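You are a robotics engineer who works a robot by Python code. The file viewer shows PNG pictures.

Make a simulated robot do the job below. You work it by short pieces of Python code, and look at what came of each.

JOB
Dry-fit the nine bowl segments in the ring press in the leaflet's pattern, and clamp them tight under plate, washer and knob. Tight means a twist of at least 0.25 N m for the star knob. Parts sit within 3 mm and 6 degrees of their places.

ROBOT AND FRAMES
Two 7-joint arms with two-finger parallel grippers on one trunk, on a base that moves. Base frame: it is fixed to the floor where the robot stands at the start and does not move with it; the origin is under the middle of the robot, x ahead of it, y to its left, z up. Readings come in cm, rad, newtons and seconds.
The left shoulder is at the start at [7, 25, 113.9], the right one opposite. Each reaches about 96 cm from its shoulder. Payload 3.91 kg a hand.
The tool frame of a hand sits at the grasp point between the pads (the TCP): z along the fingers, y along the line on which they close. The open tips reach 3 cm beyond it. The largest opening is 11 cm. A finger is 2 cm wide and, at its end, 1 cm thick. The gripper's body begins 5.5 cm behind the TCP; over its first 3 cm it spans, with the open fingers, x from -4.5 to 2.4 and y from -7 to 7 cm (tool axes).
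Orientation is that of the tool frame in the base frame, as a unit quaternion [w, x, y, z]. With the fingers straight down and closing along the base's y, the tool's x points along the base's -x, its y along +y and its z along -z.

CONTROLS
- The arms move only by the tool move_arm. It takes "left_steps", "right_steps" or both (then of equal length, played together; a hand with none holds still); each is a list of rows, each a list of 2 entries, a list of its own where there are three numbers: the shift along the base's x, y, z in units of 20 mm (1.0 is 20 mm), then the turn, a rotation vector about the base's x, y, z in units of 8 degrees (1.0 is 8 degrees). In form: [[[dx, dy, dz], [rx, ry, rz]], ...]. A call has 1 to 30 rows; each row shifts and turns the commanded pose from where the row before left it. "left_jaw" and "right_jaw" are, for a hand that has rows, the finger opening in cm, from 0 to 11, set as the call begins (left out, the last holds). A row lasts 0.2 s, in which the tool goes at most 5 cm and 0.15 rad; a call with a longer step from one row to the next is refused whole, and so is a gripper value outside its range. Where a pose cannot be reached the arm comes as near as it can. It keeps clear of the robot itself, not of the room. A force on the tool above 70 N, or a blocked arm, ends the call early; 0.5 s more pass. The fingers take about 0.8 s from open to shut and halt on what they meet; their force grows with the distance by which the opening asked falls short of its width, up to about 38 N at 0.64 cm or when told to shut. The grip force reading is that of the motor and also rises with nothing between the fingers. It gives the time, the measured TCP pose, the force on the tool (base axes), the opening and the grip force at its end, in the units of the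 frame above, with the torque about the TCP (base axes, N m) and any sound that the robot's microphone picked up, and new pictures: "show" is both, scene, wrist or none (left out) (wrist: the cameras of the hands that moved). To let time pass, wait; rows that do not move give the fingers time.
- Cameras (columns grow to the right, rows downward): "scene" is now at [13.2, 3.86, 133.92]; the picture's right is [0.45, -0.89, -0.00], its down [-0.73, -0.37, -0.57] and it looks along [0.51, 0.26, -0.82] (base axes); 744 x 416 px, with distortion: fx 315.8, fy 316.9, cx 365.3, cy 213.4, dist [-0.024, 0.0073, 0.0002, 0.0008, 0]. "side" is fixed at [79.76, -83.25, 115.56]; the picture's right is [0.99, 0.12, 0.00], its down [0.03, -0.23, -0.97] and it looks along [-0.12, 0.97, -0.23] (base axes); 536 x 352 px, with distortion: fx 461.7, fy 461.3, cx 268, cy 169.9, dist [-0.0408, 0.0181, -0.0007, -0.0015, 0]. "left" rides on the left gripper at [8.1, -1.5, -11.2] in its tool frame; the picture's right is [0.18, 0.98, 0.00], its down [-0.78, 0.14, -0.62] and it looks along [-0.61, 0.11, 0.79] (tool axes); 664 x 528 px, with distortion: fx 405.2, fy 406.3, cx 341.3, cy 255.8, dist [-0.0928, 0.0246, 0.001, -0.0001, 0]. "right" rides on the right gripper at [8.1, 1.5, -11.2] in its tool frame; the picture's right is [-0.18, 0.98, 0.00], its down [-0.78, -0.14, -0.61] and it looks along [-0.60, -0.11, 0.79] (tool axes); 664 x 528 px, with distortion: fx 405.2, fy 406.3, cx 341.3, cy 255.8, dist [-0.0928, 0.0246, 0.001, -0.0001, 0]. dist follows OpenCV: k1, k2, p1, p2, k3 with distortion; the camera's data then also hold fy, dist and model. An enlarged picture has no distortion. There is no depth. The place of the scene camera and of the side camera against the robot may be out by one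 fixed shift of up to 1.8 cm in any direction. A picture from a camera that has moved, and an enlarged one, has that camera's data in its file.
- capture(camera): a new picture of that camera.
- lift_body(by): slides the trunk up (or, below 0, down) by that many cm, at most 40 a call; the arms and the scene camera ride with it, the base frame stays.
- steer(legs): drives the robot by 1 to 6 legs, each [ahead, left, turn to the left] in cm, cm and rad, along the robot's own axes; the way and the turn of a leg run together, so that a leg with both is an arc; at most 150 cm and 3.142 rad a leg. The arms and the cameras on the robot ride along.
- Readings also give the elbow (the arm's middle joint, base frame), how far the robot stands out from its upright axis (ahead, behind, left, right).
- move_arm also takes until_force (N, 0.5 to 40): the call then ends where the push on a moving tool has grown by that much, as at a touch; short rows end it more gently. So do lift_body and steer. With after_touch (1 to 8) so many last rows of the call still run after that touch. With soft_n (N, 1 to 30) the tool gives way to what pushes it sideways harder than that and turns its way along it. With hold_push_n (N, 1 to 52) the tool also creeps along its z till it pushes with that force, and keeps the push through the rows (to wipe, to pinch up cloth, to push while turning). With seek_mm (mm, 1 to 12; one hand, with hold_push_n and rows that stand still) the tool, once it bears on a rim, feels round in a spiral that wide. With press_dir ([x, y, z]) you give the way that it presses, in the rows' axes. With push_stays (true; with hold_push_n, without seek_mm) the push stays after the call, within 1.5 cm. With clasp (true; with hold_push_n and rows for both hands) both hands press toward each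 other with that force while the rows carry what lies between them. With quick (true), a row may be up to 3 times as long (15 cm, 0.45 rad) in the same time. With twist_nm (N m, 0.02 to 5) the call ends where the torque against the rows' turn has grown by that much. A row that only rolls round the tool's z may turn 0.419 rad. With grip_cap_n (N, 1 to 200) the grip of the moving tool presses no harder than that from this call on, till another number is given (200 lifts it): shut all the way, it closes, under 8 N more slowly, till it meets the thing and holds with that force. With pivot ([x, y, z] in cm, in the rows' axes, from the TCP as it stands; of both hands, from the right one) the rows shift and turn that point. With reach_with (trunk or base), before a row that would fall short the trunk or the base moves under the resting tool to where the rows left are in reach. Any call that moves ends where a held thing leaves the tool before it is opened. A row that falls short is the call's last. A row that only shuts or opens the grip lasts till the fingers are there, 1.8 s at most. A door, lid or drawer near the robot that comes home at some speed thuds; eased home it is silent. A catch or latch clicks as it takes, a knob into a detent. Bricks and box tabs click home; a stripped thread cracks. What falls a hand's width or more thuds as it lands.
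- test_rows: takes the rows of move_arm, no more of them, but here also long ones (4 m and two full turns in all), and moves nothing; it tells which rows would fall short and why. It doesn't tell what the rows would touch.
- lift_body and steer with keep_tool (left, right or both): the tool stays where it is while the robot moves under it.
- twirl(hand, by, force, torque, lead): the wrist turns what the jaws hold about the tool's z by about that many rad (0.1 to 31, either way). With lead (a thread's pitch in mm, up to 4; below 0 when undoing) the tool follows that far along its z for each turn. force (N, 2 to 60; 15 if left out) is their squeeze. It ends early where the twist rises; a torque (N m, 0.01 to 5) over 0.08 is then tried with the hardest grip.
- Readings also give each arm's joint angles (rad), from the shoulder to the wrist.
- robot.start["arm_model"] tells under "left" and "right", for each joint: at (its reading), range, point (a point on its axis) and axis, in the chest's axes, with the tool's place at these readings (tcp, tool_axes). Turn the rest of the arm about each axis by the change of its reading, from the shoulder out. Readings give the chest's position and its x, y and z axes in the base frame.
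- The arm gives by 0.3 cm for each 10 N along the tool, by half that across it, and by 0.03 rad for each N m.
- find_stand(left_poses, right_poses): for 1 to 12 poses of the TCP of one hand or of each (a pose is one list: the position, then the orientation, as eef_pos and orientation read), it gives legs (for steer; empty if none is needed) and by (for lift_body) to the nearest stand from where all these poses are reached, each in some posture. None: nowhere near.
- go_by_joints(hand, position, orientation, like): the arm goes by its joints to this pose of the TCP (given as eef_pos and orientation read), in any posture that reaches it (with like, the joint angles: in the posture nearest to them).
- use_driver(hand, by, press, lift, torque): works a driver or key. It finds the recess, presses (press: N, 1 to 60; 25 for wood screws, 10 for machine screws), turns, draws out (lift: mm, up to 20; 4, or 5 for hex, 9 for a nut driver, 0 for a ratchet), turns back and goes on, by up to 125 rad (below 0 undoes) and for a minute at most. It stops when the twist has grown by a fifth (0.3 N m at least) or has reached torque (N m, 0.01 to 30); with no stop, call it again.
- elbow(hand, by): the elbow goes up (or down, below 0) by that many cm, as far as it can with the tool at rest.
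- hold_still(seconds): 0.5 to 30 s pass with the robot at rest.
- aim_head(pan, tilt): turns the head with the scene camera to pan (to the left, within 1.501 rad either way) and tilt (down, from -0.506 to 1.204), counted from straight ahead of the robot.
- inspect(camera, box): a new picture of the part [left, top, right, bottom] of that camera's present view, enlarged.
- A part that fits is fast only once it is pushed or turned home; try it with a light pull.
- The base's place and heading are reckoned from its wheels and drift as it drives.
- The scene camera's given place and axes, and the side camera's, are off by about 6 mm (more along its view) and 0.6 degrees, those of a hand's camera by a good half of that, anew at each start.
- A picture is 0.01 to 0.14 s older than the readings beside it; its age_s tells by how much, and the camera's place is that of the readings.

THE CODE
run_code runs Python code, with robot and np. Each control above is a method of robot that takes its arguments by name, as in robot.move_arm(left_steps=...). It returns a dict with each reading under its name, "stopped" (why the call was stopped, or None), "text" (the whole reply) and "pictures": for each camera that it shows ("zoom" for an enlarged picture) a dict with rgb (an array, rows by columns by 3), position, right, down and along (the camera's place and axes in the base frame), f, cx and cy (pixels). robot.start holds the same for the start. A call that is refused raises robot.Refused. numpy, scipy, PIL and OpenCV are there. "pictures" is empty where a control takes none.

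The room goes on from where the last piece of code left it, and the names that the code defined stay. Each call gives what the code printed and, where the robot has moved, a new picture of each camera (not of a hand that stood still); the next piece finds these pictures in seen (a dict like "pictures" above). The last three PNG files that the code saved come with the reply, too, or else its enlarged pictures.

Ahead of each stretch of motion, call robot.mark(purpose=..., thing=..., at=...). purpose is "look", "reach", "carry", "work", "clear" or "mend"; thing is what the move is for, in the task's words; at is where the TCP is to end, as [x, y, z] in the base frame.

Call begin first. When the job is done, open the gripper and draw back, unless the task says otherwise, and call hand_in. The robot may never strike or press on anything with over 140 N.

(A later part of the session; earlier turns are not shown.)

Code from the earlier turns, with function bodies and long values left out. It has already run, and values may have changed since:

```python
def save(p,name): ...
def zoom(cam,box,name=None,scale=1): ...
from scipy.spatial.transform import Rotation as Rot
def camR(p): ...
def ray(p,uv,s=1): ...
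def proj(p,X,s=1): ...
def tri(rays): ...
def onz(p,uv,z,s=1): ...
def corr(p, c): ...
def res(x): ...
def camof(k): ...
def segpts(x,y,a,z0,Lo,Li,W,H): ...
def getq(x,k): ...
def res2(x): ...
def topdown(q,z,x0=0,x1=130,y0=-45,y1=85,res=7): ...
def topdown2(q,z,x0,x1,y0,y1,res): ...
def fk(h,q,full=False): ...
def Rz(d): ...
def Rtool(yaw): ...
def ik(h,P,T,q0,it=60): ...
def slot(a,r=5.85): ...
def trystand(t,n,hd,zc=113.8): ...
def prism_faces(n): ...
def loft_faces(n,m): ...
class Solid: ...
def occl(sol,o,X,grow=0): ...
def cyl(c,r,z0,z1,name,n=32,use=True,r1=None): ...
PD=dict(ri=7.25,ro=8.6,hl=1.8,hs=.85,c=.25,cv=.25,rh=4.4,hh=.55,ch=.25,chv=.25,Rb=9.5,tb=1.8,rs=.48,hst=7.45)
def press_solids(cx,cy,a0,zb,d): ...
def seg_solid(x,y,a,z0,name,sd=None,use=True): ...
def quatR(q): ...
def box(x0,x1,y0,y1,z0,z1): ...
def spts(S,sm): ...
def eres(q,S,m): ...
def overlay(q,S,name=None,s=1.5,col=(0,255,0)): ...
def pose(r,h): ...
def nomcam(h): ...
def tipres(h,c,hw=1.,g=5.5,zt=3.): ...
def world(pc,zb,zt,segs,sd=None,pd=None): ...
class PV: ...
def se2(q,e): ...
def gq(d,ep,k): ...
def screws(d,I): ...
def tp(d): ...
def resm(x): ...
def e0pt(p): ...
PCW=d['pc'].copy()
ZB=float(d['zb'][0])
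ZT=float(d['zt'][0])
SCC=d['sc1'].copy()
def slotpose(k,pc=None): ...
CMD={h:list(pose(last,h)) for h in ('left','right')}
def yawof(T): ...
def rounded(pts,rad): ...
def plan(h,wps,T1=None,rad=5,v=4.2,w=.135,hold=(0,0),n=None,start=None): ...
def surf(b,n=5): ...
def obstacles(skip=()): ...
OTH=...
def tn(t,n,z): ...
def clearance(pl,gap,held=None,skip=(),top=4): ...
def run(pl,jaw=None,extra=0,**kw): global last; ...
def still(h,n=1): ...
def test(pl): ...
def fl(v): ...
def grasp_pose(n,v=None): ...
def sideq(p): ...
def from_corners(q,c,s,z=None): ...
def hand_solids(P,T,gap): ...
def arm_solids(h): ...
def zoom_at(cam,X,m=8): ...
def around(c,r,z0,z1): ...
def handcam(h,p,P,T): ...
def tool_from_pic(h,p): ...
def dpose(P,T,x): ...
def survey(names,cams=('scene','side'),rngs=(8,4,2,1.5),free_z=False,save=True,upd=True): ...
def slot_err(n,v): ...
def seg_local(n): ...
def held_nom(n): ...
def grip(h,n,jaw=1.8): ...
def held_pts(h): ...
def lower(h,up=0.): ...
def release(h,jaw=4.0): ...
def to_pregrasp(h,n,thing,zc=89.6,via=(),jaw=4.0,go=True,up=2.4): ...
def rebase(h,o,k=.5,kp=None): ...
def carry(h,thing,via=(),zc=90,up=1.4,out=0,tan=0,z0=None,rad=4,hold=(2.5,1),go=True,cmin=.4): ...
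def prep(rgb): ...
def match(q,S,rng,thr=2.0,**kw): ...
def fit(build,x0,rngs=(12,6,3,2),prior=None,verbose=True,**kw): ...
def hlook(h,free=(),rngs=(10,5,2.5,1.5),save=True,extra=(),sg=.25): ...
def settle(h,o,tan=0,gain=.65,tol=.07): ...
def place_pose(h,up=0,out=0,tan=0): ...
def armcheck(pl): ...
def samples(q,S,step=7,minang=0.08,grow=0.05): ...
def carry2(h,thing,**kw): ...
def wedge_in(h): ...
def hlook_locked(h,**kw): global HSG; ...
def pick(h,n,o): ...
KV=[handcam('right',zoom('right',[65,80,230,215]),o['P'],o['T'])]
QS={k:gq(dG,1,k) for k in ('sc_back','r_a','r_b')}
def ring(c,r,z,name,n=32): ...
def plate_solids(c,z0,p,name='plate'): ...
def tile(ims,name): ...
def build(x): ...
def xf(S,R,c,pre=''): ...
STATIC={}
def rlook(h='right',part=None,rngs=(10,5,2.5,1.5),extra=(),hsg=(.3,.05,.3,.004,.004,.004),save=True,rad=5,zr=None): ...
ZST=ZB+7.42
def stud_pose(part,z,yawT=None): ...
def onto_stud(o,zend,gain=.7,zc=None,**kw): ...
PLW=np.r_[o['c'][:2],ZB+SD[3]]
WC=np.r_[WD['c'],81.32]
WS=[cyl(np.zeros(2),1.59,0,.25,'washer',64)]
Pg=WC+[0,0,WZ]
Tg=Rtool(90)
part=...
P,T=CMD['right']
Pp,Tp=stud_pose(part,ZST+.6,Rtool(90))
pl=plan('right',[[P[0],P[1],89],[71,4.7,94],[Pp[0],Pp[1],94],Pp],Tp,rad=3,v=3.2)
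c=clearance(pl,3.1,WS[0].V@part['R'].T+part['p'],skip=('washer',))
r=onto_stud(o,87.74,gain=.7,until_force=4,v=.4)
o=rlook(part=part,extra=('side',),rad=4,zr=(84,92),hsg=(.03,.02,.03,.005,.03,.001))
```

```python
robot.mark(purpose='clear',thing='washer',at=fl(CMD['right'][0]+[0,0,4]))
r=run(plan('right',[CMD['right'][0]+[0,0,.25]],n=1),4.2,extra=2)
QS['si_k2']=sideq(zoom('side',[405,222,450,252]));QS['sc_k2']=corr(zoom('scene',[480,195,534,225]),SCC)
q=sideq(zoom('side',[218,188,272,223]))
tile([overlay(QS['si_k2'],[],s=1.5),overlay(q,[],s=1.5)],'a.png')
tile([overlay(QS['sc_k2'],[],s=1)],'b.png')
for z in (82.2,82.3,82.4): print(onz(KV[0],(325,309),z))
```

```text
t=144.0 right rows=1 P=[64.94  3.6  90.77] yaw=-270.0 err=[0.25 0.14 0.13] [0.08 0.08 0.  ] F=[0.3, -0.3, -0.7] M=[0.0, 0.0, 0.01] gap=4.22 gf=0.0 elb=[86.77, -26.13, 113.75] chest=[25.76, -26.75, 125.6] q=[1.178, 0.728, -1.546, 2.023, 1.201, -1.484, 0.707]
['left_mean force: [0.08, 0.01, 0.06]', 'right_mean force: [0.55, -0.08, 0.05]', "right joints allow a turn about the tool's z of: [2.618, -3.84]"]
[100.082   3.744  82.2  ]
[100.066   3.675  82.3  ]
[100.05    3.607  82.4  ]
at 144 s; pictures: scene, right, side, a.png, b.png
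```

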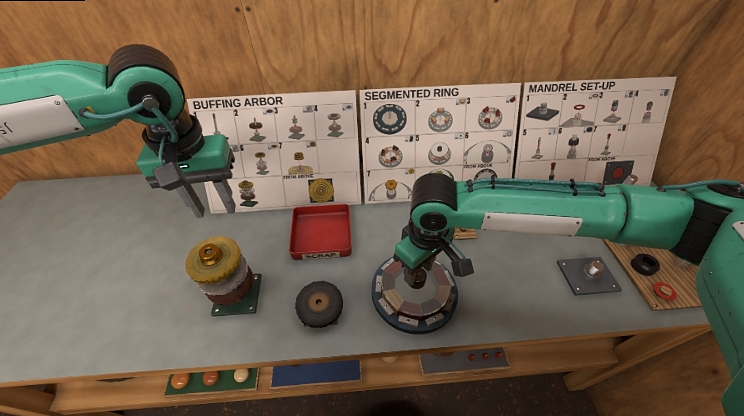

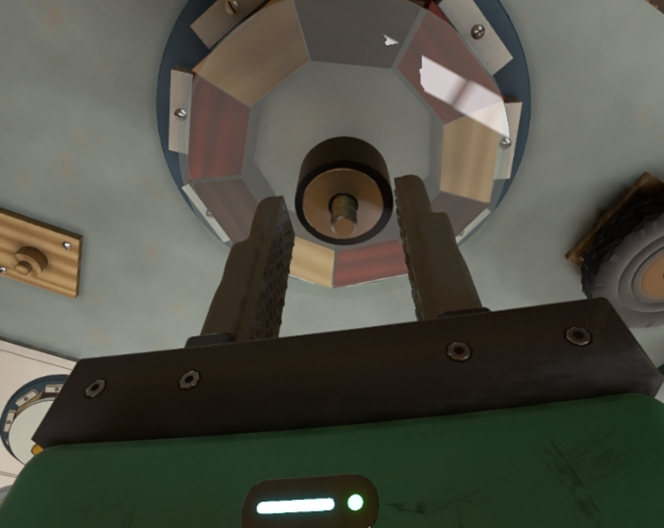

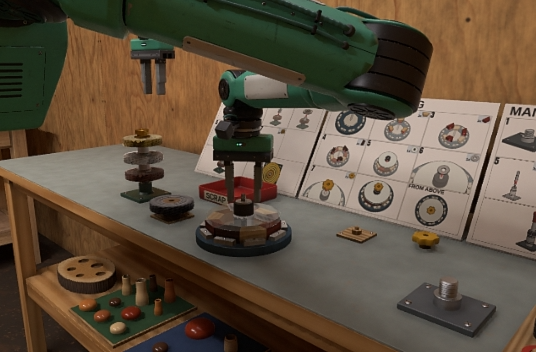

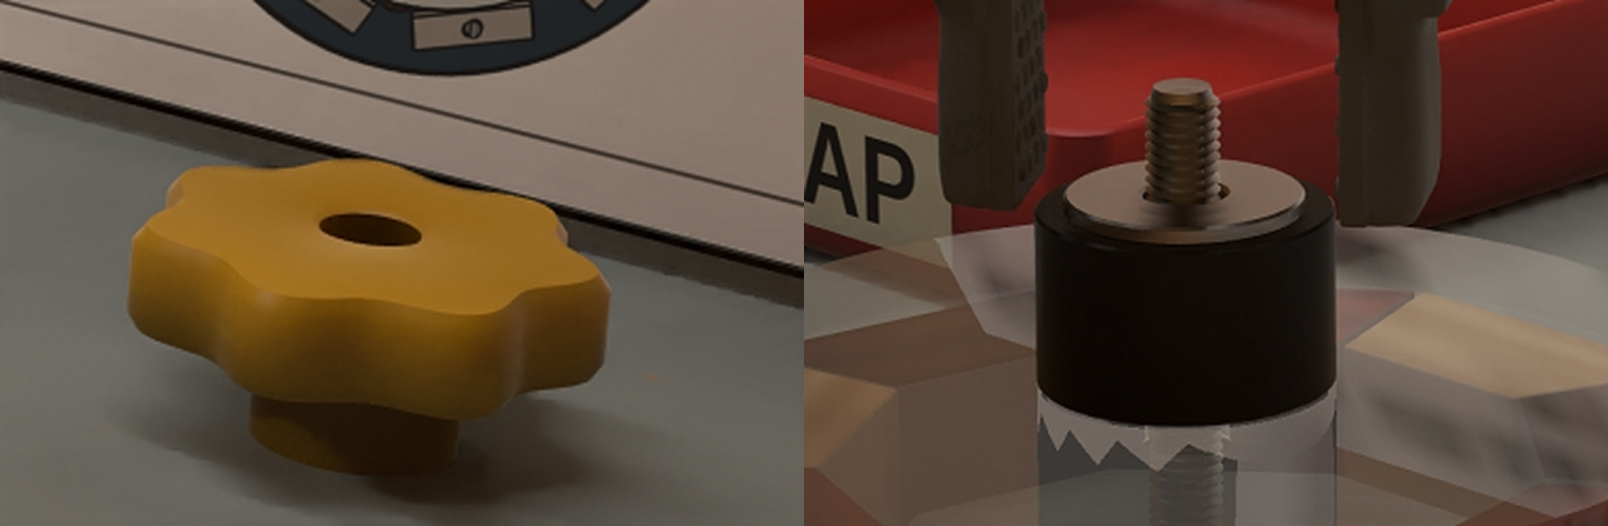

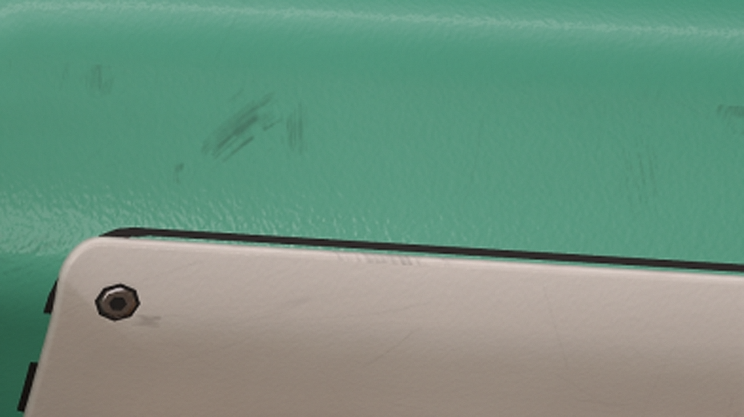

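```python
def knob_solids(p):
    R0,A,zt,rh,zh,rb,A2=p;n=84;a=np.arange(n)*2*np.pi/n;r=R0+A*np.cos(7*a)+A2*np.cos(14*a);P=np.c_[r*np.cos(a),r*np.sin(a)]
    top=Solid(np.vstack([np.c_[P,np.full(n,zt)],np.c_[P,np.full(n,zt-.001)]]),prism_faces(n),'ktop',True,n);top.ghost=True
    return [top,ring([0,0],rh,zh,'khole',32),cyl(np.zeros(2),rb,0,1.0,'kboss',48),cyl(np.zeros(2),R0+A+.05,1.0,zt-.25,'kbody',14,False)]
Xh=tri([ray(KV[0],(325,309)),ray(QS['si_k2'],(370,229),1.5)]);print(Xh)
tips=np.array([onz(KV[0],uv,82.2) for uv in [(133,113),(345,90),(515,232),(535,430),(410,502),(225,452),(92,268)]])-Xh[0]
an=np.degrees(np.arctan2(tips[:,1],tips[:,0]));print(an,an%(360/7),np.hypot(tips[:,0],tips[:,1]))
ph=np.angle(np.exp(7j*np.radians(an)).mean())/7
g=PV();g.add('c',np.r_[Xh[0][:2],ph],1);g.add('p',[2.4,.2,2.35,.55,2.45,1.15,0],.3);g.add('v',np.zeros(3),.05)
def build(x):
    d=g.d(x);S=xf(knob_solids(d['p']),Rz(np.degrees(d['c'][2])),np.r_[d['c'][:2],ZT]);return [(q,S) for q in (corr(KV[0],np.r_[d['v'],0,0,0]),QS['si_k2'],QS['sc_back'],QS['sc_segB'])]
x=fit(build,g.x,(10,6,3,2),prior=g.prior);d=g.d(x);print(d,np.degrees(d['c'][2]));KC=d['c'].copy();KP=d['p'].copy();KS=knob_solids(KP);B=build(x)
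tile([overlay(*B[0],s=1),overlay(*B[1],s=1.5)],'a.png')
```

```text
(array([100.075,   3.693,  82.273]), [0.0, 0.0])
[ -19.859  -73.748 -122.239  179.269  132.441   83.282   27.324] [31.57  29.109 32.047 24.983 29.584 31.853 27.324] [2.402 2.406 2.352 2.416 2.457 2.486 2.398]
fit [(74, 2.6), (191, 0.24), (168, 0.21), (174, 0.18)] held [None, None, None, None]
{'c': array([100.083,   3.715,  -0.383]), 'p': array([2.213, 0.189, 2.362, 0.523, 2.402, 1.164, 0.001]), 'v': array([-0.05 , -0.017,  0.057])} -21.946393710190954
at 144 s; pictures: a.png
```

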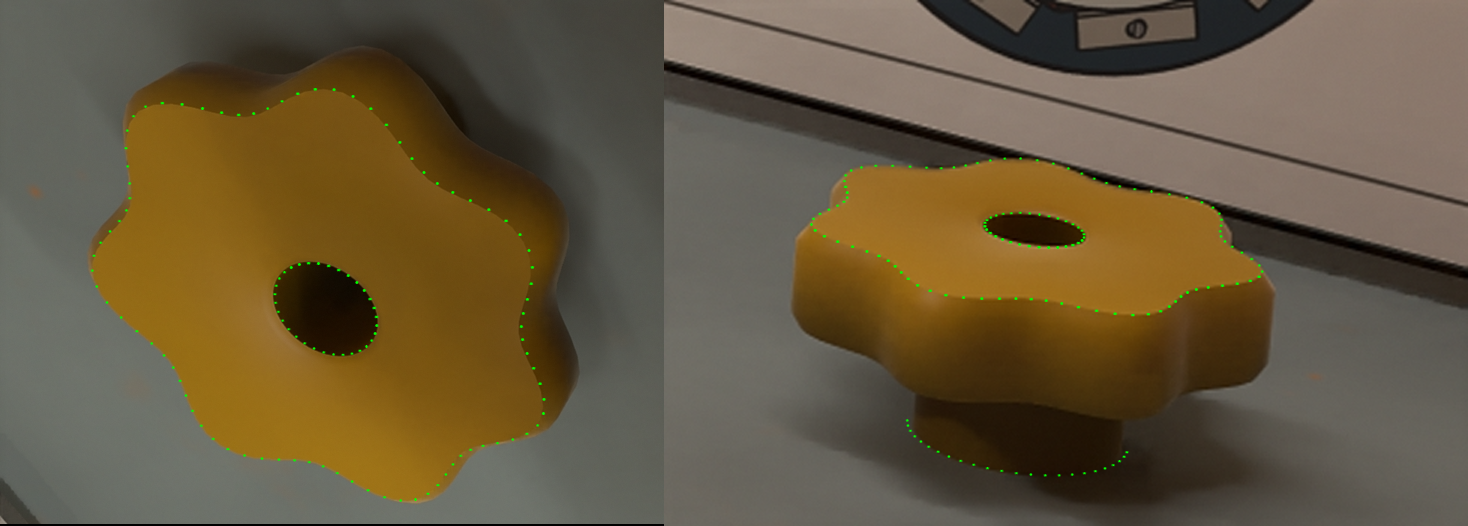

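```python
WCW=np.r_[PCW[:2]+[.03,-.05],PLW[2]+3.4];OTH['washer']=(OTH['washer'][0],1.0,ZT,81.9);OTH['knob']=(KC,2.6,ZT,82.3)
o=rlook(save=False);rebase('right',o,kp=.8)
STATIC['knob']=xf(KS,Rz(np.degrees(KC[2])),np.r_[KC[:2],ZT])
KZ=3.7;psi=np.degrees(KC[2])+2*360/7+90;Tg=Rtool(psi);lobe=Rz(psi-90)@[1,0,0];Pg=np.r_[KC[:2],ZT+KZ]+.1*lobe;print(psi,Pg)
P0=CMD['right'][0]
pl=plan('right',[[P0[0],P0[1],94.5],[76,3.6,94.5],[Pg[0],Pg[1],90.5],Pg+[0,0,2.9]],Tg,rad=3,hold=(3,1));c=clearance(pl,6.6,top=8);print(c,clearance(pl,4.2))
t=robot.test_rows(right_steps=pl['rows'])['text'];print(t)
assert c[0][0]>.45 and t.startswith('every')
robot.mark(purpose='reach',thing='star knob',at=fl(Pg));r=run(pl,6.6)
o=rlook(extra=('side',),rad=4,zr=(80,85))
q=zoom_at('scene',around(PCW,6.5,ZB,ZB+5));overlay(q,[],'c.png',1.3);
```

```text
fit [(468, 0.35), (523, 0.47)] held [None, None]
 true-cmd [0.052 0.085 0.076] [0.14 0.1  0.03]  true-pic [-0.061 -0.007  0.012] [ 0.17 -0.09 -0.06]
170.9107491469519 [100.099   3.813  83.555]
[(1.16, 'knob'), (1.23, 'plate'), (1.75, 'stud'), (3.06, 'disc'), (4.03, 'D3'), (4.04, 'L1'), (4.04, 'R3'), (4.05, 'D1')] [(0.64, 'plate'), (1.15, 'stud'), (1.16, 'knob'), (3.06, 'disc')]
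every row is in reach
t=147.4 right rows=15 P=[100.08   3.76  86.27] yaw=-189.2 err=[-0.02 -0.05 -0.19] [-0.22  0.13 -0.09] F=[-0.9, 0.9, -0.4] M=[-0.04, -0.02, -0.01] gap=6.63 gf=0.0 elb=[88.84, -29.87, 116.35] chest=[25.82, -26.89, 125.69] q=[1.23, 0.852, -1.534, 1.175, 1.447, -1.281, -1.674]
["right joints allow a turn about the tool's z of: [4.712, -1.222]"]
fit [(161, 0.27), (160, 0.3), (126, 0.16)] held [None, None, None]
 true-cmd [-0.043 -0.036 -0.116] [-0.14  0.19 -0.19]  true-pic [ 0.153 -0.121 -0.014] [-0.02 -0.02 -0.02]
at 147 s; pictures: scene, right, side, a.png, b.png, c.png
```

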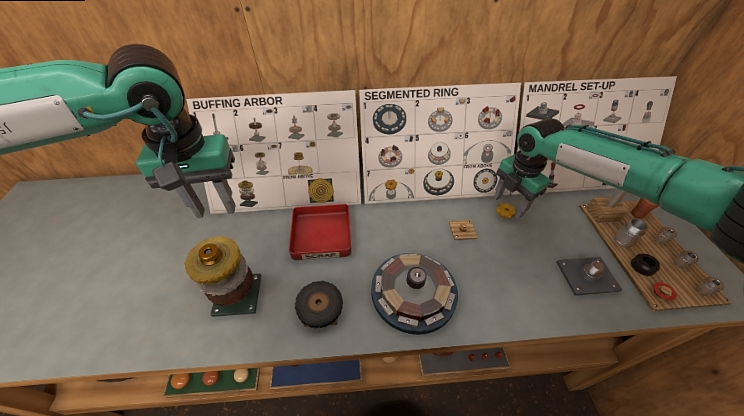

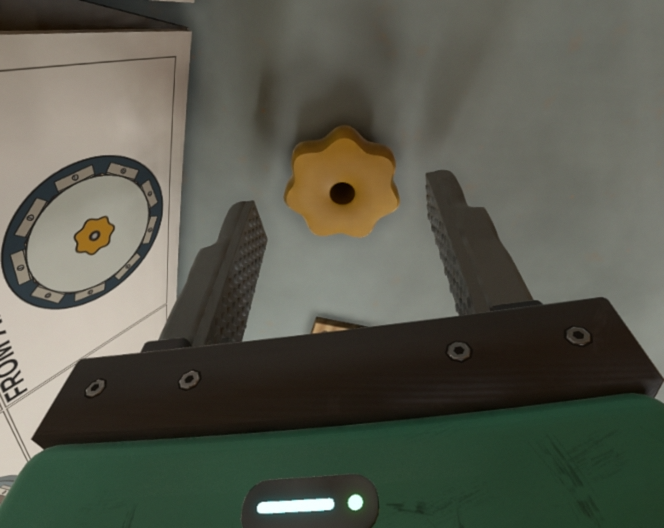

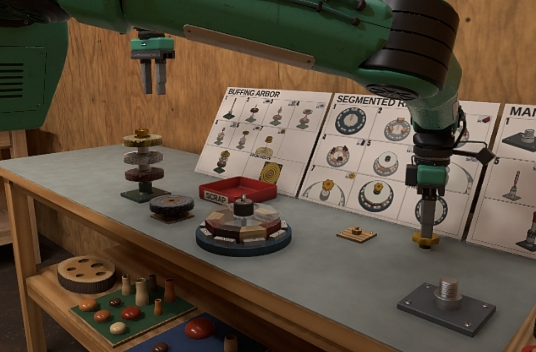

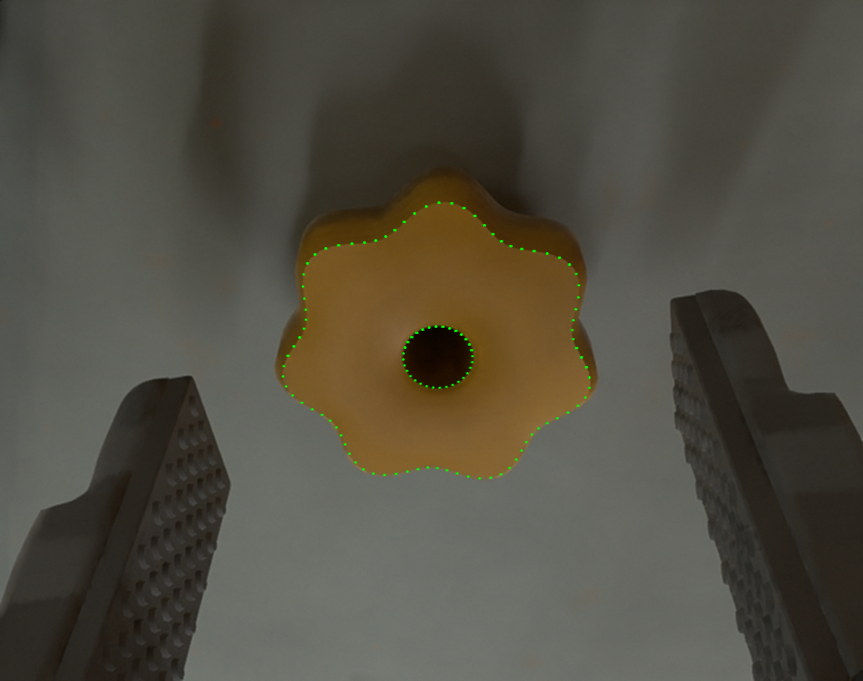

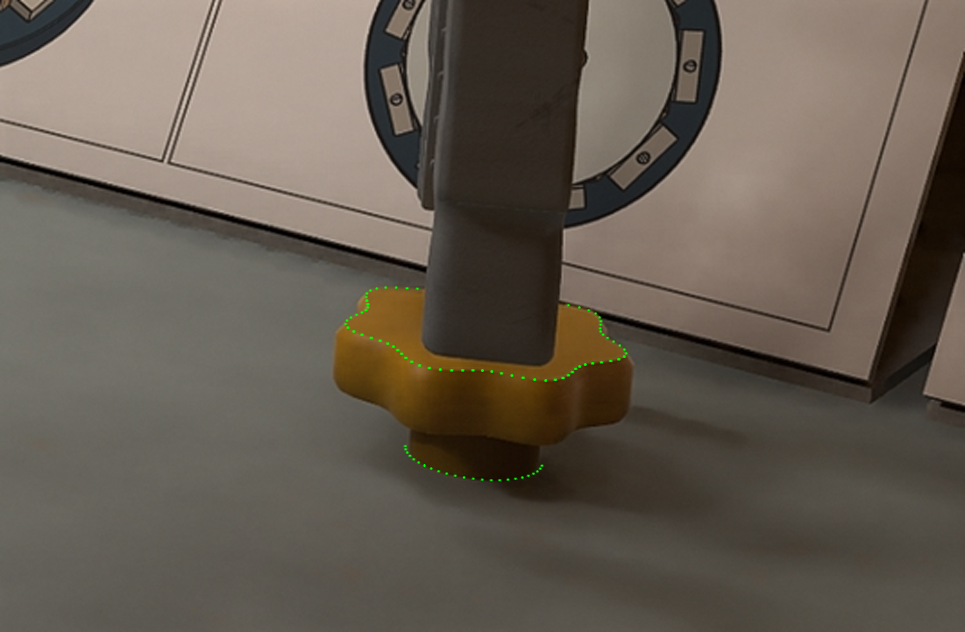

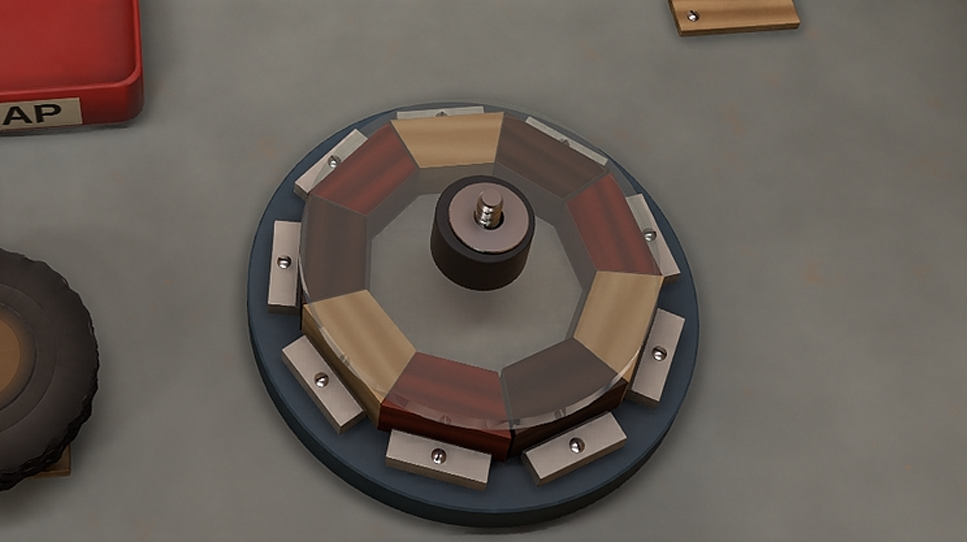

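```python
rebase('right',o,kp=.7);r=run(plan('right',[Pg],Tg,v=1.6));assert not r['stopped'] and np.linalg.norm(r['right_contact_force'])<4
r=run(still('right'),4.0);assert 4.5<r['right_finger_gap']<5.3
P,T=CMD['right'];part=dict(S=KS,p=T.T@(np.r_[KC[:2],ZT]-P),R=T.T@Rz(np.degrees(KC[2])));STATIC.pop('knob');OTH.pop('knob')
o2=rlook(part=part,hsg=(.1,.1,.02,.003,.003,.05),save=False)
Tp=Rtool(290);Pp=np.r_[PCW[:2],ZST+.6]-Tp@part['p']
pl=plan('right',[[P[0],P[1],88.5],[72,3.6,95],[Pp[0],Pp[1],95],Pp],Tp,rad=3,v=3.6,hold=(3,1));c=clearance(pl,5,np.vstack([s.V for s in KS])@part['R'].T+part['p'],top=30);print(c[:4],[a for a in c if a[1]=='leaflet'])
t=robot.test_rows(right_steps=pl['rows'])['text'];print(t);armcheck(pl)
assert c[0][0]>.4 and t.startswith('every')
robot.mark(purpose='carry',thing='star knob',at=fl(Pp-[0,0,.7]));r=run(pl)
STATIC['washer']=xf(WS,np.eye(3),WCW);STATIC['washer'][0].use=False
o=rlook(part=part,extra=('side',),rad=4,zr=(84,93),hsg=(.1,.1,.1,.01,.01,.03))
```

```text
t=148.6 right rows=4 P=[100.07   3.81  83.6 ] yaw=-188.7 err=[-0.03 -0.    0.04] [ 0.11 -0.01  0.37] F=[-0.4, -0.4, -0.3] M=[0.0, 0.01, 0.02] gap=6.63 gf=0.0 elb=[88.48, -29.53, 115.07] chest=[25.81, -26.9, 125.69] q=[1.189, 0.826, -1.532, 1.127, 1.436, -1.237, -1.698]
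["right joints allow a turn about the tool's z of: [4.712, -1.222]"]
t=149.2 right rows=1 P=[100.15   4.08  83.69] yaw=-188.7 err=[0.05 0.27 0.13] [0.12 0.11 0.37] F=[-0.2, -0.3, 0.0] M=[0.01, 0.0, -0.01] gap=4.61 gf=23.6 elb=[88.48, -29.53, 115.07] chest=[25.82, -26.89, 125.69] q=[1.19, 0.826, -1.531, 1.127, 1.436, -1.239, -1.7]
['left_mean force: [0.03, 0.17, -0.16]', 'right_mean force: [-0.11, -0.2, -0.04]', "right joints allow a turn about the tool's z of: [4.712, -1.222]"]
fit [(150, 0.27), (150, 0.42)] held [(150, 0.27), (150, 0.42)]
 true-cmd [-0.11   0.068  0.112] [ 0.1  -0.06  0.4 ]  true-pic [0. 0. 0.] [-0.  0.  0.]
 held [0.003 0.026 3.753] [0.09 0.18 0.15] | up [-0.004 -0.003  1.   ] off stud (mm) [353.46   3.13] z 79.914
[(0.72, 'stud'), (2.26, 'plate'), (3.85, 'leaflet'), (4.68, 'disc')] [(3.85, 'leaflet')]
every row is in reach
arm axis to arbor min 37.2, elbow z min 114.9, ik err 0.000 q end [ 1.34  0.73 -1.67  2.04  1.3  -1.43 -2.75] q min [ 1.19  0.73 -1.67  1.1   1.3  -1.44 -2.75] max [ 1.36  0.92 -1.53  2.05  1.44 -1.24 -1.7 ]
t=153.6 right rows=20 P=[64.71  3.66 93.56] yaw=-69.6 err=[0.09 0.12 0.12] [-0.03  0.16  0.36] F=[-0.3, -1.1, -0.3] M=[-0.02, -0.02, -0.03] gap=4.62 gf=37.0 elb=[88.0, -24.99, 118.46] chest=[25.87, -26.79, 125.62] q=[1.347, 0.731, -1.67, 2.053, 1.306, -1.429, -2.747]
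["right joints allow a turn about the tool's z of: [5.934, -0.175]"]
fit [(523, 0.34), (602, 0.26), (662, 0.31)] held [(146, 0.36), (148, 0.44), (176, 0.2)]
 true-cmd [0.009 0.158 0.169] [-0.27  0.08  0.19]  true-pic [-0.095  0.109  0.015] [-0.06 -0.1  -0.16]
 held [-0.009  0.012  3.77 ] [ 0.27 -0.04  0.18] | up [0.008 0.005 1.   ] off stud (mm) [-0.05  1.25] z 89.841
at 154 s; pictures: scene, right, side, a.png, b.png
```

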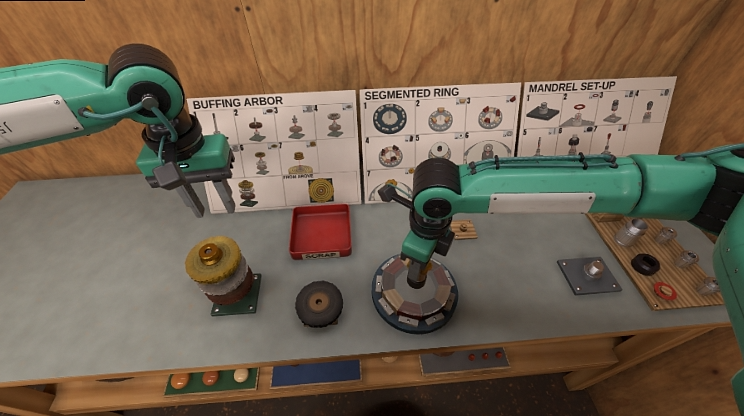

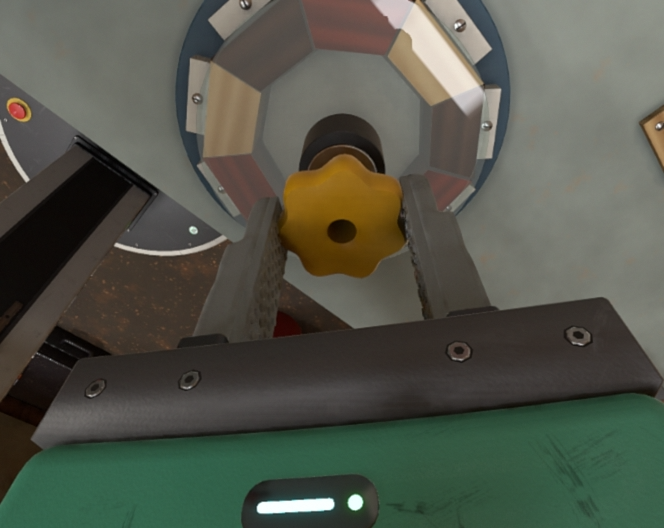

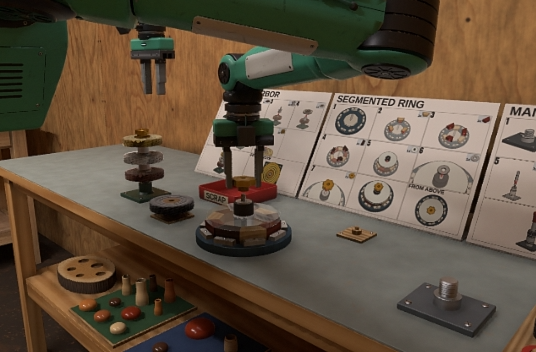

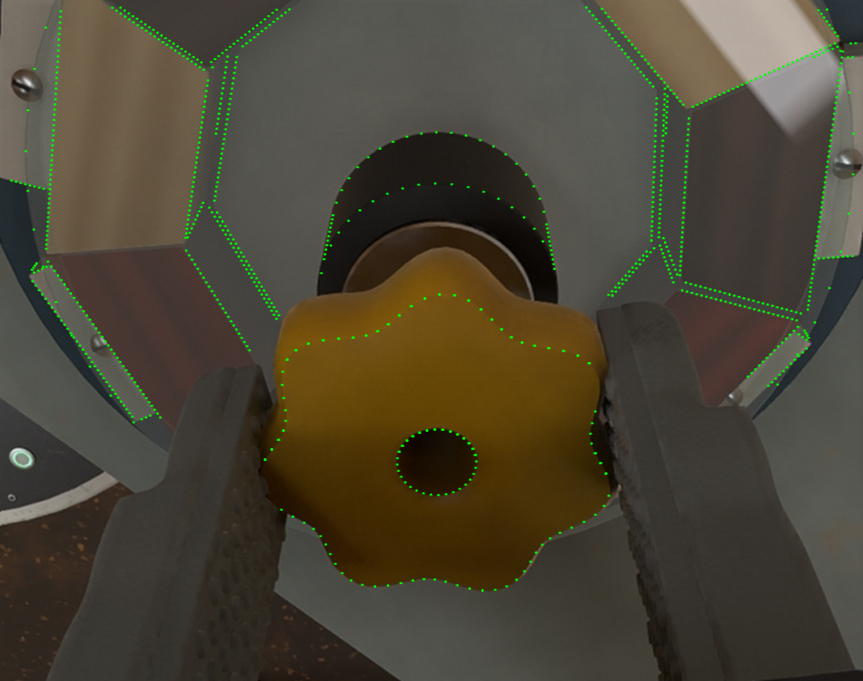

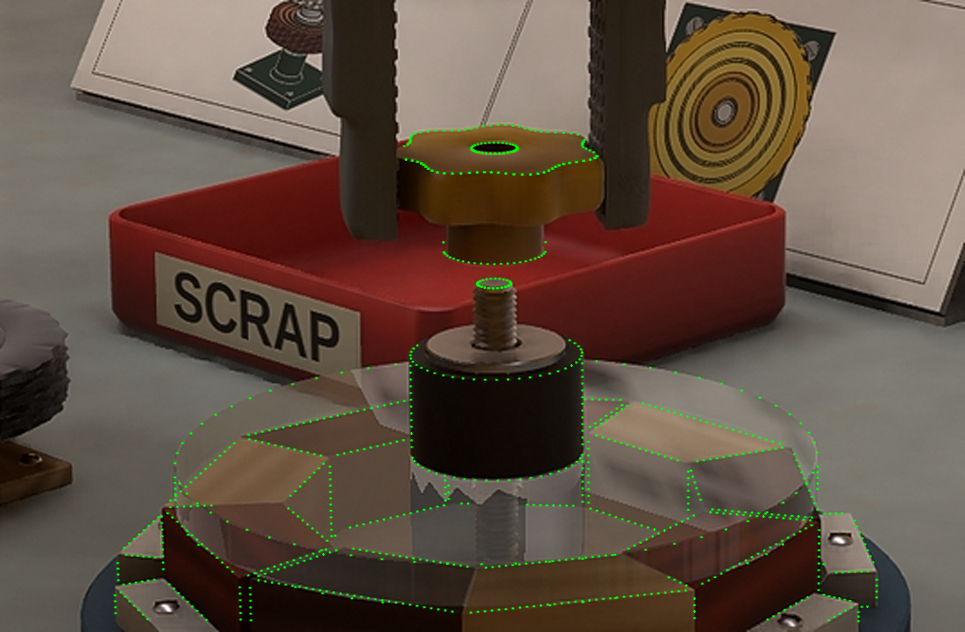

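```python
P,T=CMD['right'];dxy=(PCW[:2]-o['c'][:2])*.65;z=o['c'][2]
T1=Rot.from_rotvec(.5*np.cross(o['R'][:,2],[0,0,1])).as_matrix()@T;sh=(T-T1)@part['p']
pl=plan('right',[P+sh+np.r_[dxy,ZST+.35-z],P+sh+np.r_[dxy,ZST-.75-z]],T1,rad=.05,v=.16,hold=(0,1.1))
r=run(pl,until_force=3)
o=rlook(part=part,extra=('side',),rad=4,zr=(84,93),hsg=(.03,.02,.03,.005,.01,.01))
```

```text
STOPPED: stopped in row 12 (right hand): the force on the tool changed by as much as was asked; the commanded pose now lies on the row's line, as far along as the tool got
t=156.6 right rows=12 P=[64.79  3.59 91.98] yaw=-69.6 err=[0.18 0.14 0.04] [0.05 0.1  0.36] F=[0.9, -0.5, -0.1] M=[-0.05, -0.02, 0.0] gap=4.62 gf=37.0 elb=[87.85, -24.93, 117.84] chest=[25.87, -26.81, 125.62] q=[1.325, 0.728, -1.686, 2.044, 1.269, -1.41, -2.744]
["right joints allow a turn about the tool's z of: [6.109, -0.175]", "stopped in row 12 (right hand): the force on the tool changed by as much as was asked; the commanded pose now lies on the row's line, as far along as the tool got"]
fit [(565, 0.38), (602, 0.25), (634, 0.27)] held [(154, 0.43), (150, 0.43), (180, 0.19)]
 true-cmd [-0.186 -0.035  0.118] [-0.15 -0.13 -0.12]  true-pic [-0.024  0.06   0.008] [-0.06 -0.15 -0.06]
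 held [-0.01   0.012  3.787] [-0.03  0.03  0.01] | up [ 0.002 -0.001  1.   ] off stud (mm) [-0.09  0.04] z 88.311
at 157 s; pictures: scene, right, side, a.png, b.png
```

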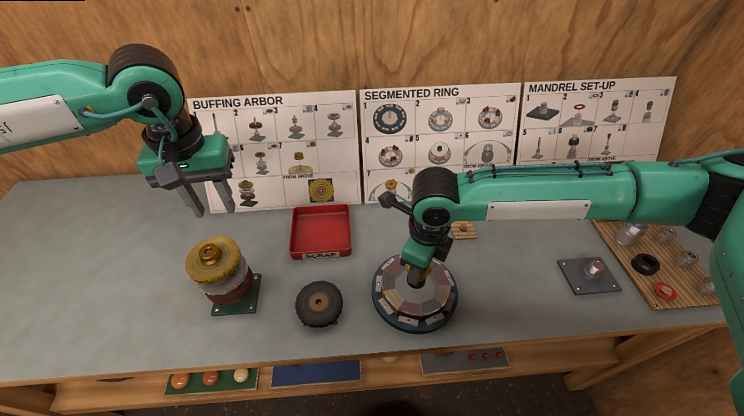

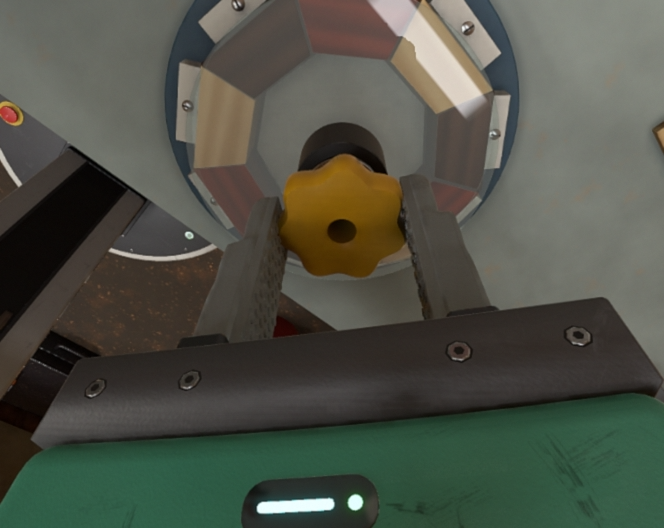

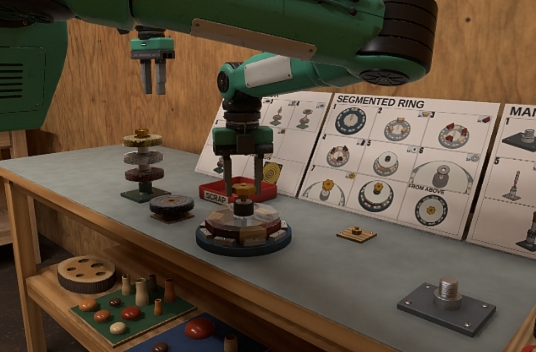

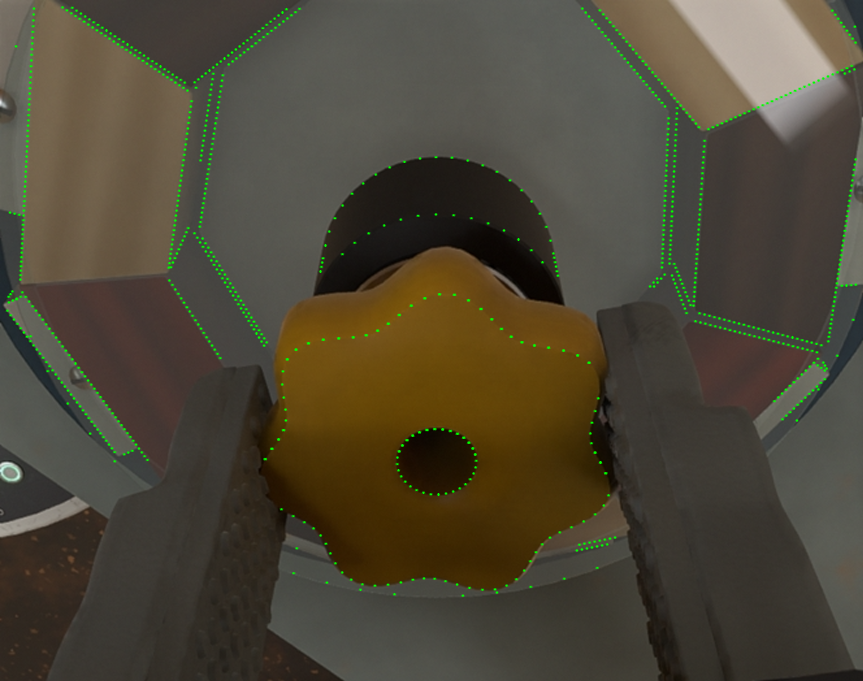

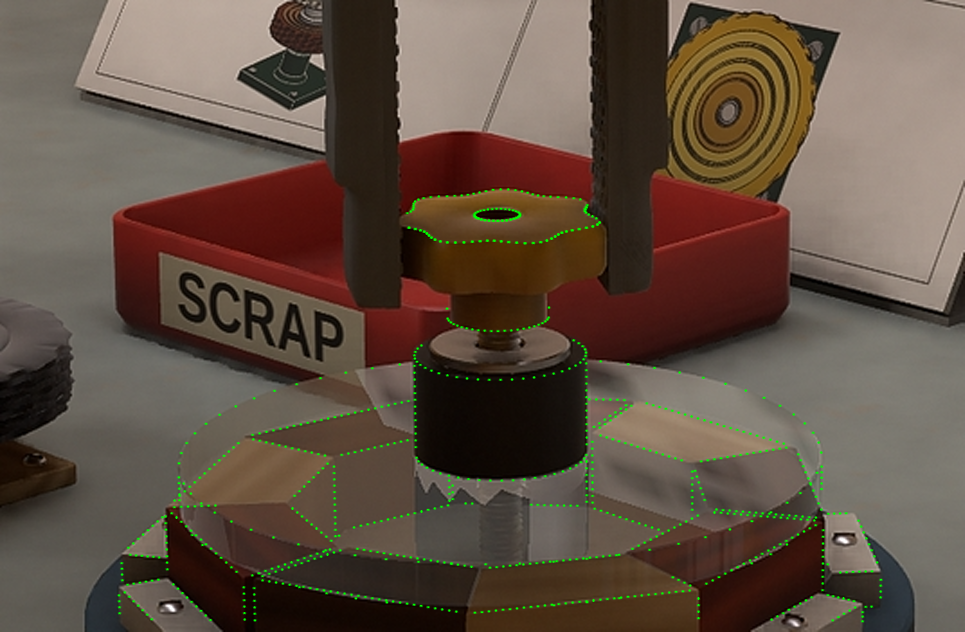

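```python
rebase('right',o,kp=1,k=1)
def roll(ang,n,dz=0.):
    P,T=CMD['right'];sp=np.minimum(1,np.minimum(np.arange(n)+1,n-np.arange(n))/2);sp=sp/sp.sum();u=np.r_[0,np.cumsum(sp)]
    return dict(h='right',rows=[[[0,0,float(dz*s/2)],[0,0,float(np.degrees(ang*s)/8)]] for s in sp],P=np.array([P+[0,0,dz*f] for f in u]),T=[Rz(np.degrees(ang*f))@T for f in u])
pl=roll(-5.6,18);test(pl)
robot.mark(purpose='work',thing='star knob',at=fl(CMD['right'][0]-[0,0,.14]))
r=run(pl,hold_push_n=4,twist_nm=.2);print(r['text'])
o=rlook(part=part,extra=('side',),rad=4,zr=(84,93),hsg=(.03,.02,.05,.005,.01,.05))
```

```text
every row is in reach
t=160.7 right rows=18 P=[64.88  3.58 92.03] yaw=-30.6 err=[ 0.28  0.03 -0.07] [-0.05  0.26  0.01] F=[1.0, -1.1, 2.1] M=[0.05, -0.01, 0.0] gap=4.62 gf=38.1 elb=[80.36, -28.19, 100.09] chest=[25.71, -26.9, 125.53] q=[0.691, 0.586, -0.923, 2.04, 0.941, -1.904, 2.608]
["right joints allow a turn about the tool's z of: [0.349, -5.76]"]
time: 160.7
left_eef_pos: [38.03, 27.12, 109.83]
left_orientation: [0.001, -0.501, 0.866, -0.003]
left_contact_force: [0.1, 0.1, 0.4]
left_ft_torque: [0.03, 0.03, 0.02]
left_finger_gap: 3.99
left_finger_force: 0.1
left_joint angles: [1.745, 0.843, -1.691, 2.007, -1.461, 1.525, -1.911]
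left_elbow: [0.86, 31.44, 130.52]
right_eef_pos: [64.88, 3.58, 92.03]
right_orientation: [-0.001, 0.264, 0.965, 0.001]
right_contact_force: [1.0, -1.1, 2.1]
right_ft_torque: [0.05, -0.01, 0.0]
right_finger_gap: 4.62
right_finger_force: 38.1
right_joint angles: [0.691, 0.586, -0.923, 2.04, 0.941, -1.904, 2.608]
right_elbow: [80.36, -28.19, 100.09]
right joints allow a turn about the tool's z of: [0.349, -5.76]
trunk travel left (down, up): [-69.1, 24.9]
robot x, y, heading: [25.14, -27.05, 0.969]
stands out: [57.0, 29.0, 60.8, 54.1]
chest position: [25.71, -26.9, 125.53]
chest axes: [[0.5643, 0.8255, -0.0033], [-0.8256, 0.5643, -0.0002], [0.0017, 0.0029, 1.0]]
head pan, tilt: [-0.099, 0.85]
fit [(538, 0.3), (631, 0.28), (408, 0.35)] held [(146, 0.34), (151, 0.32), (91, 0.37)]
 true-cmd [ 0.021 -0.028 -0.141] [-0.06  0.01  0.08]  true-pic [-0.02   0.061 -0.011] [ 0.08 -0.05  0.12]
 held [0.001 0.013 3.78 ] [ 0.03  0.18 -0.01] | up [0.005 0.    1.   ] off stud (mm) [-0.03 -0.01] z 88.177
at 161 s; pictures: scene, right, side, a.png, b.png
```

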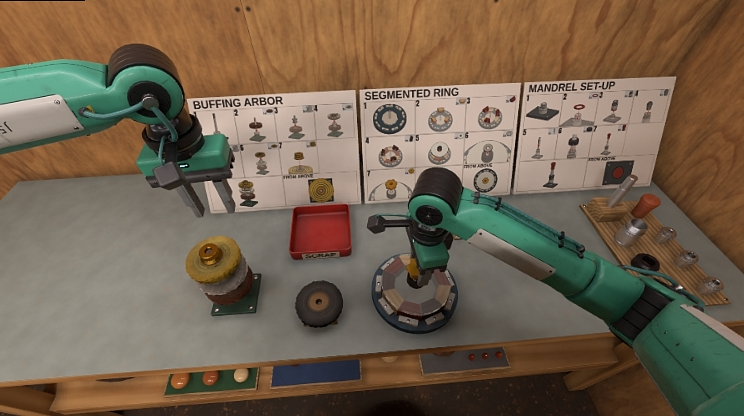

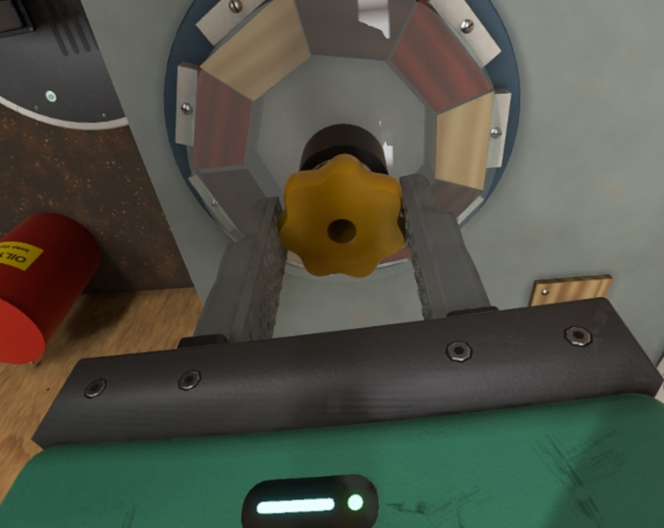

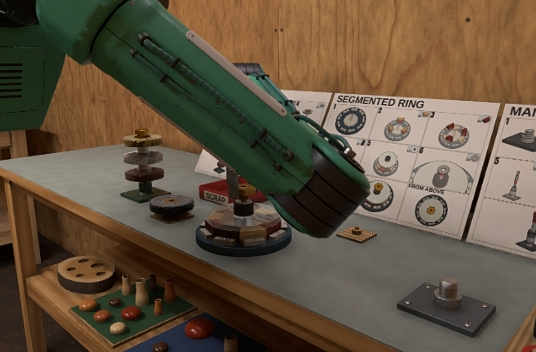

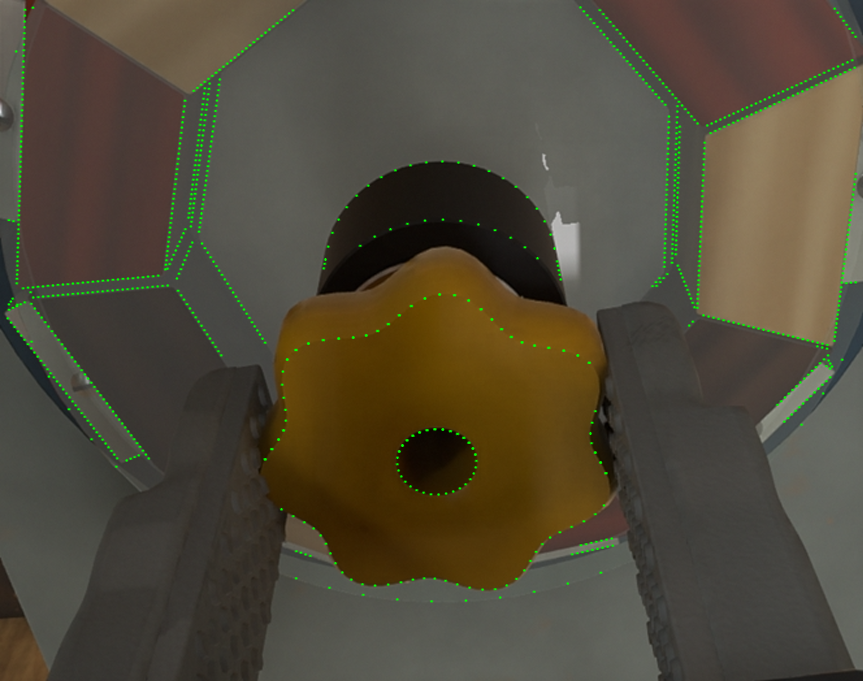

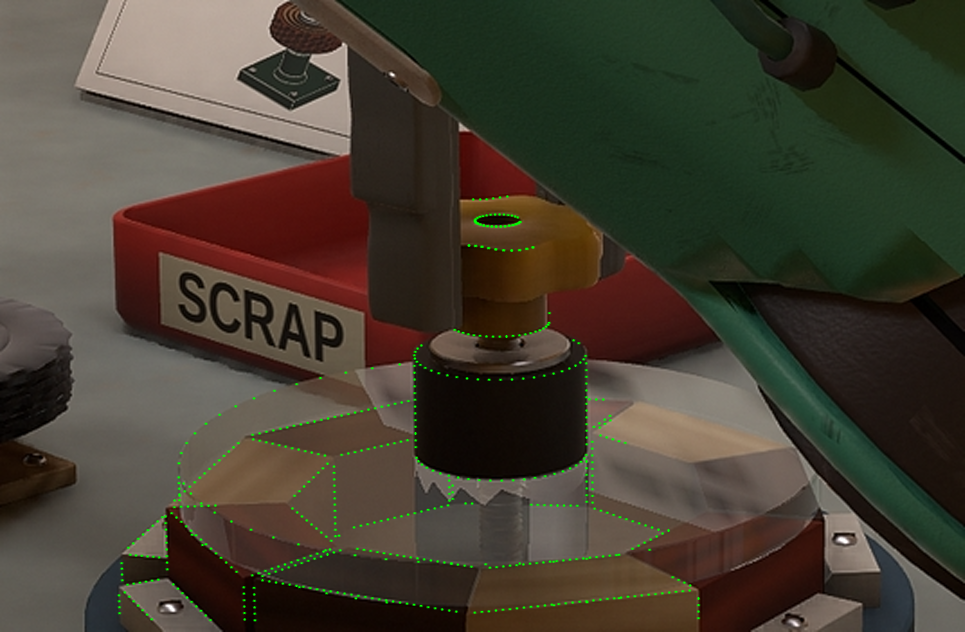

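```python
rebase('right',o,kp=1,k=1)
robot.mark(purpose='work',thing='star knob',at=fl(CMD['right'][0]-[0,0,.5]))
r=run(still('right'),5.7)
r=robot.elbow(hand='right',by=14);last=r;print(r['stopped'],r['right_elbow'],r['right_eef_pos'],r['right_joint angles'],r['right_contact_force'])
pl=roll(3.0,10);test(pl);r=run(pl)
KW=dict(c=o['c'].copy(),R=o['R'].copy());STATIC['knob']=xf(KS,KW['R'],KW['c'])
o=rlook(extra=('side',),rad=4,zr=(84,93));print(o['P']+o['T']@[0,0,2.2]-np.r_[PCW[:2],0],o['T'][:,2])
```

```text
t=161.9 right rows=1 P=[64.71  3.57 91.84] yaw=-30.6 err=[ 0.08  0.04 -0.12] [-0.03  0.14 -0.07] F=[0.0, -0.1, 0.4] M=[-0.01, -0.04, 0.0] gap=5.69 gf=0.0 elb=[79.97, -28.48, 100.02] chest=[25.72, -26.86, 125.52] q=[0.689, 0.588, -0.925, 2.04, 0.939, -1.902, 2.606]
['left_mean force: [0.0, 0.16, 0.05]', 'right_mean force: [0.14, -0.24, 0.42]', "right joints allow a turn about the tool's z of: [0.524, -5.76]"]
None [87.51, -25.9, 114.57] [64.7, 3.57, 91.82] [1.206, 0.733, -1.555, 2.04, 1.22, -1.492, 2.826] [-0.1, -0.2, -0.1]
every row is in reach
t=165.8 right rows=10 P=[64.86  3.48 91.74] yaw=-218.5 err=[ 0.23 -0.05 -0.22] [-0.07 -0.    0.11] F=[0.3, -0.5, 0.5] M=[-0.01, 0.0, 0.02] gap=5.69 gf=0.1 elb=[88.03, -23.67, 120.8] chest=[25.82, -26.78, 125.49] q=[1.424, 0.712, -1.813, 2.035, 1.316, -1.323, -0.129]
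["right joints allow a turn about the tool's z of: [3.142, -2.793]"]
fit [(502, 0.3), (573, 0.41), (612, 0.31)] held [None, None, None]
 true-cmd [ 0.158 -0.015 -0.221] [-0.08  0.22  0.04]  true-pic [ 0.078 -0.08  -0.034] [0.08 0.2  0.  ]
[ 0.123 -0.043 89.536] [-0.007 -0.003 -1.   ]
at 166 s; pictures: scene, right, side, a.png, b.png
```

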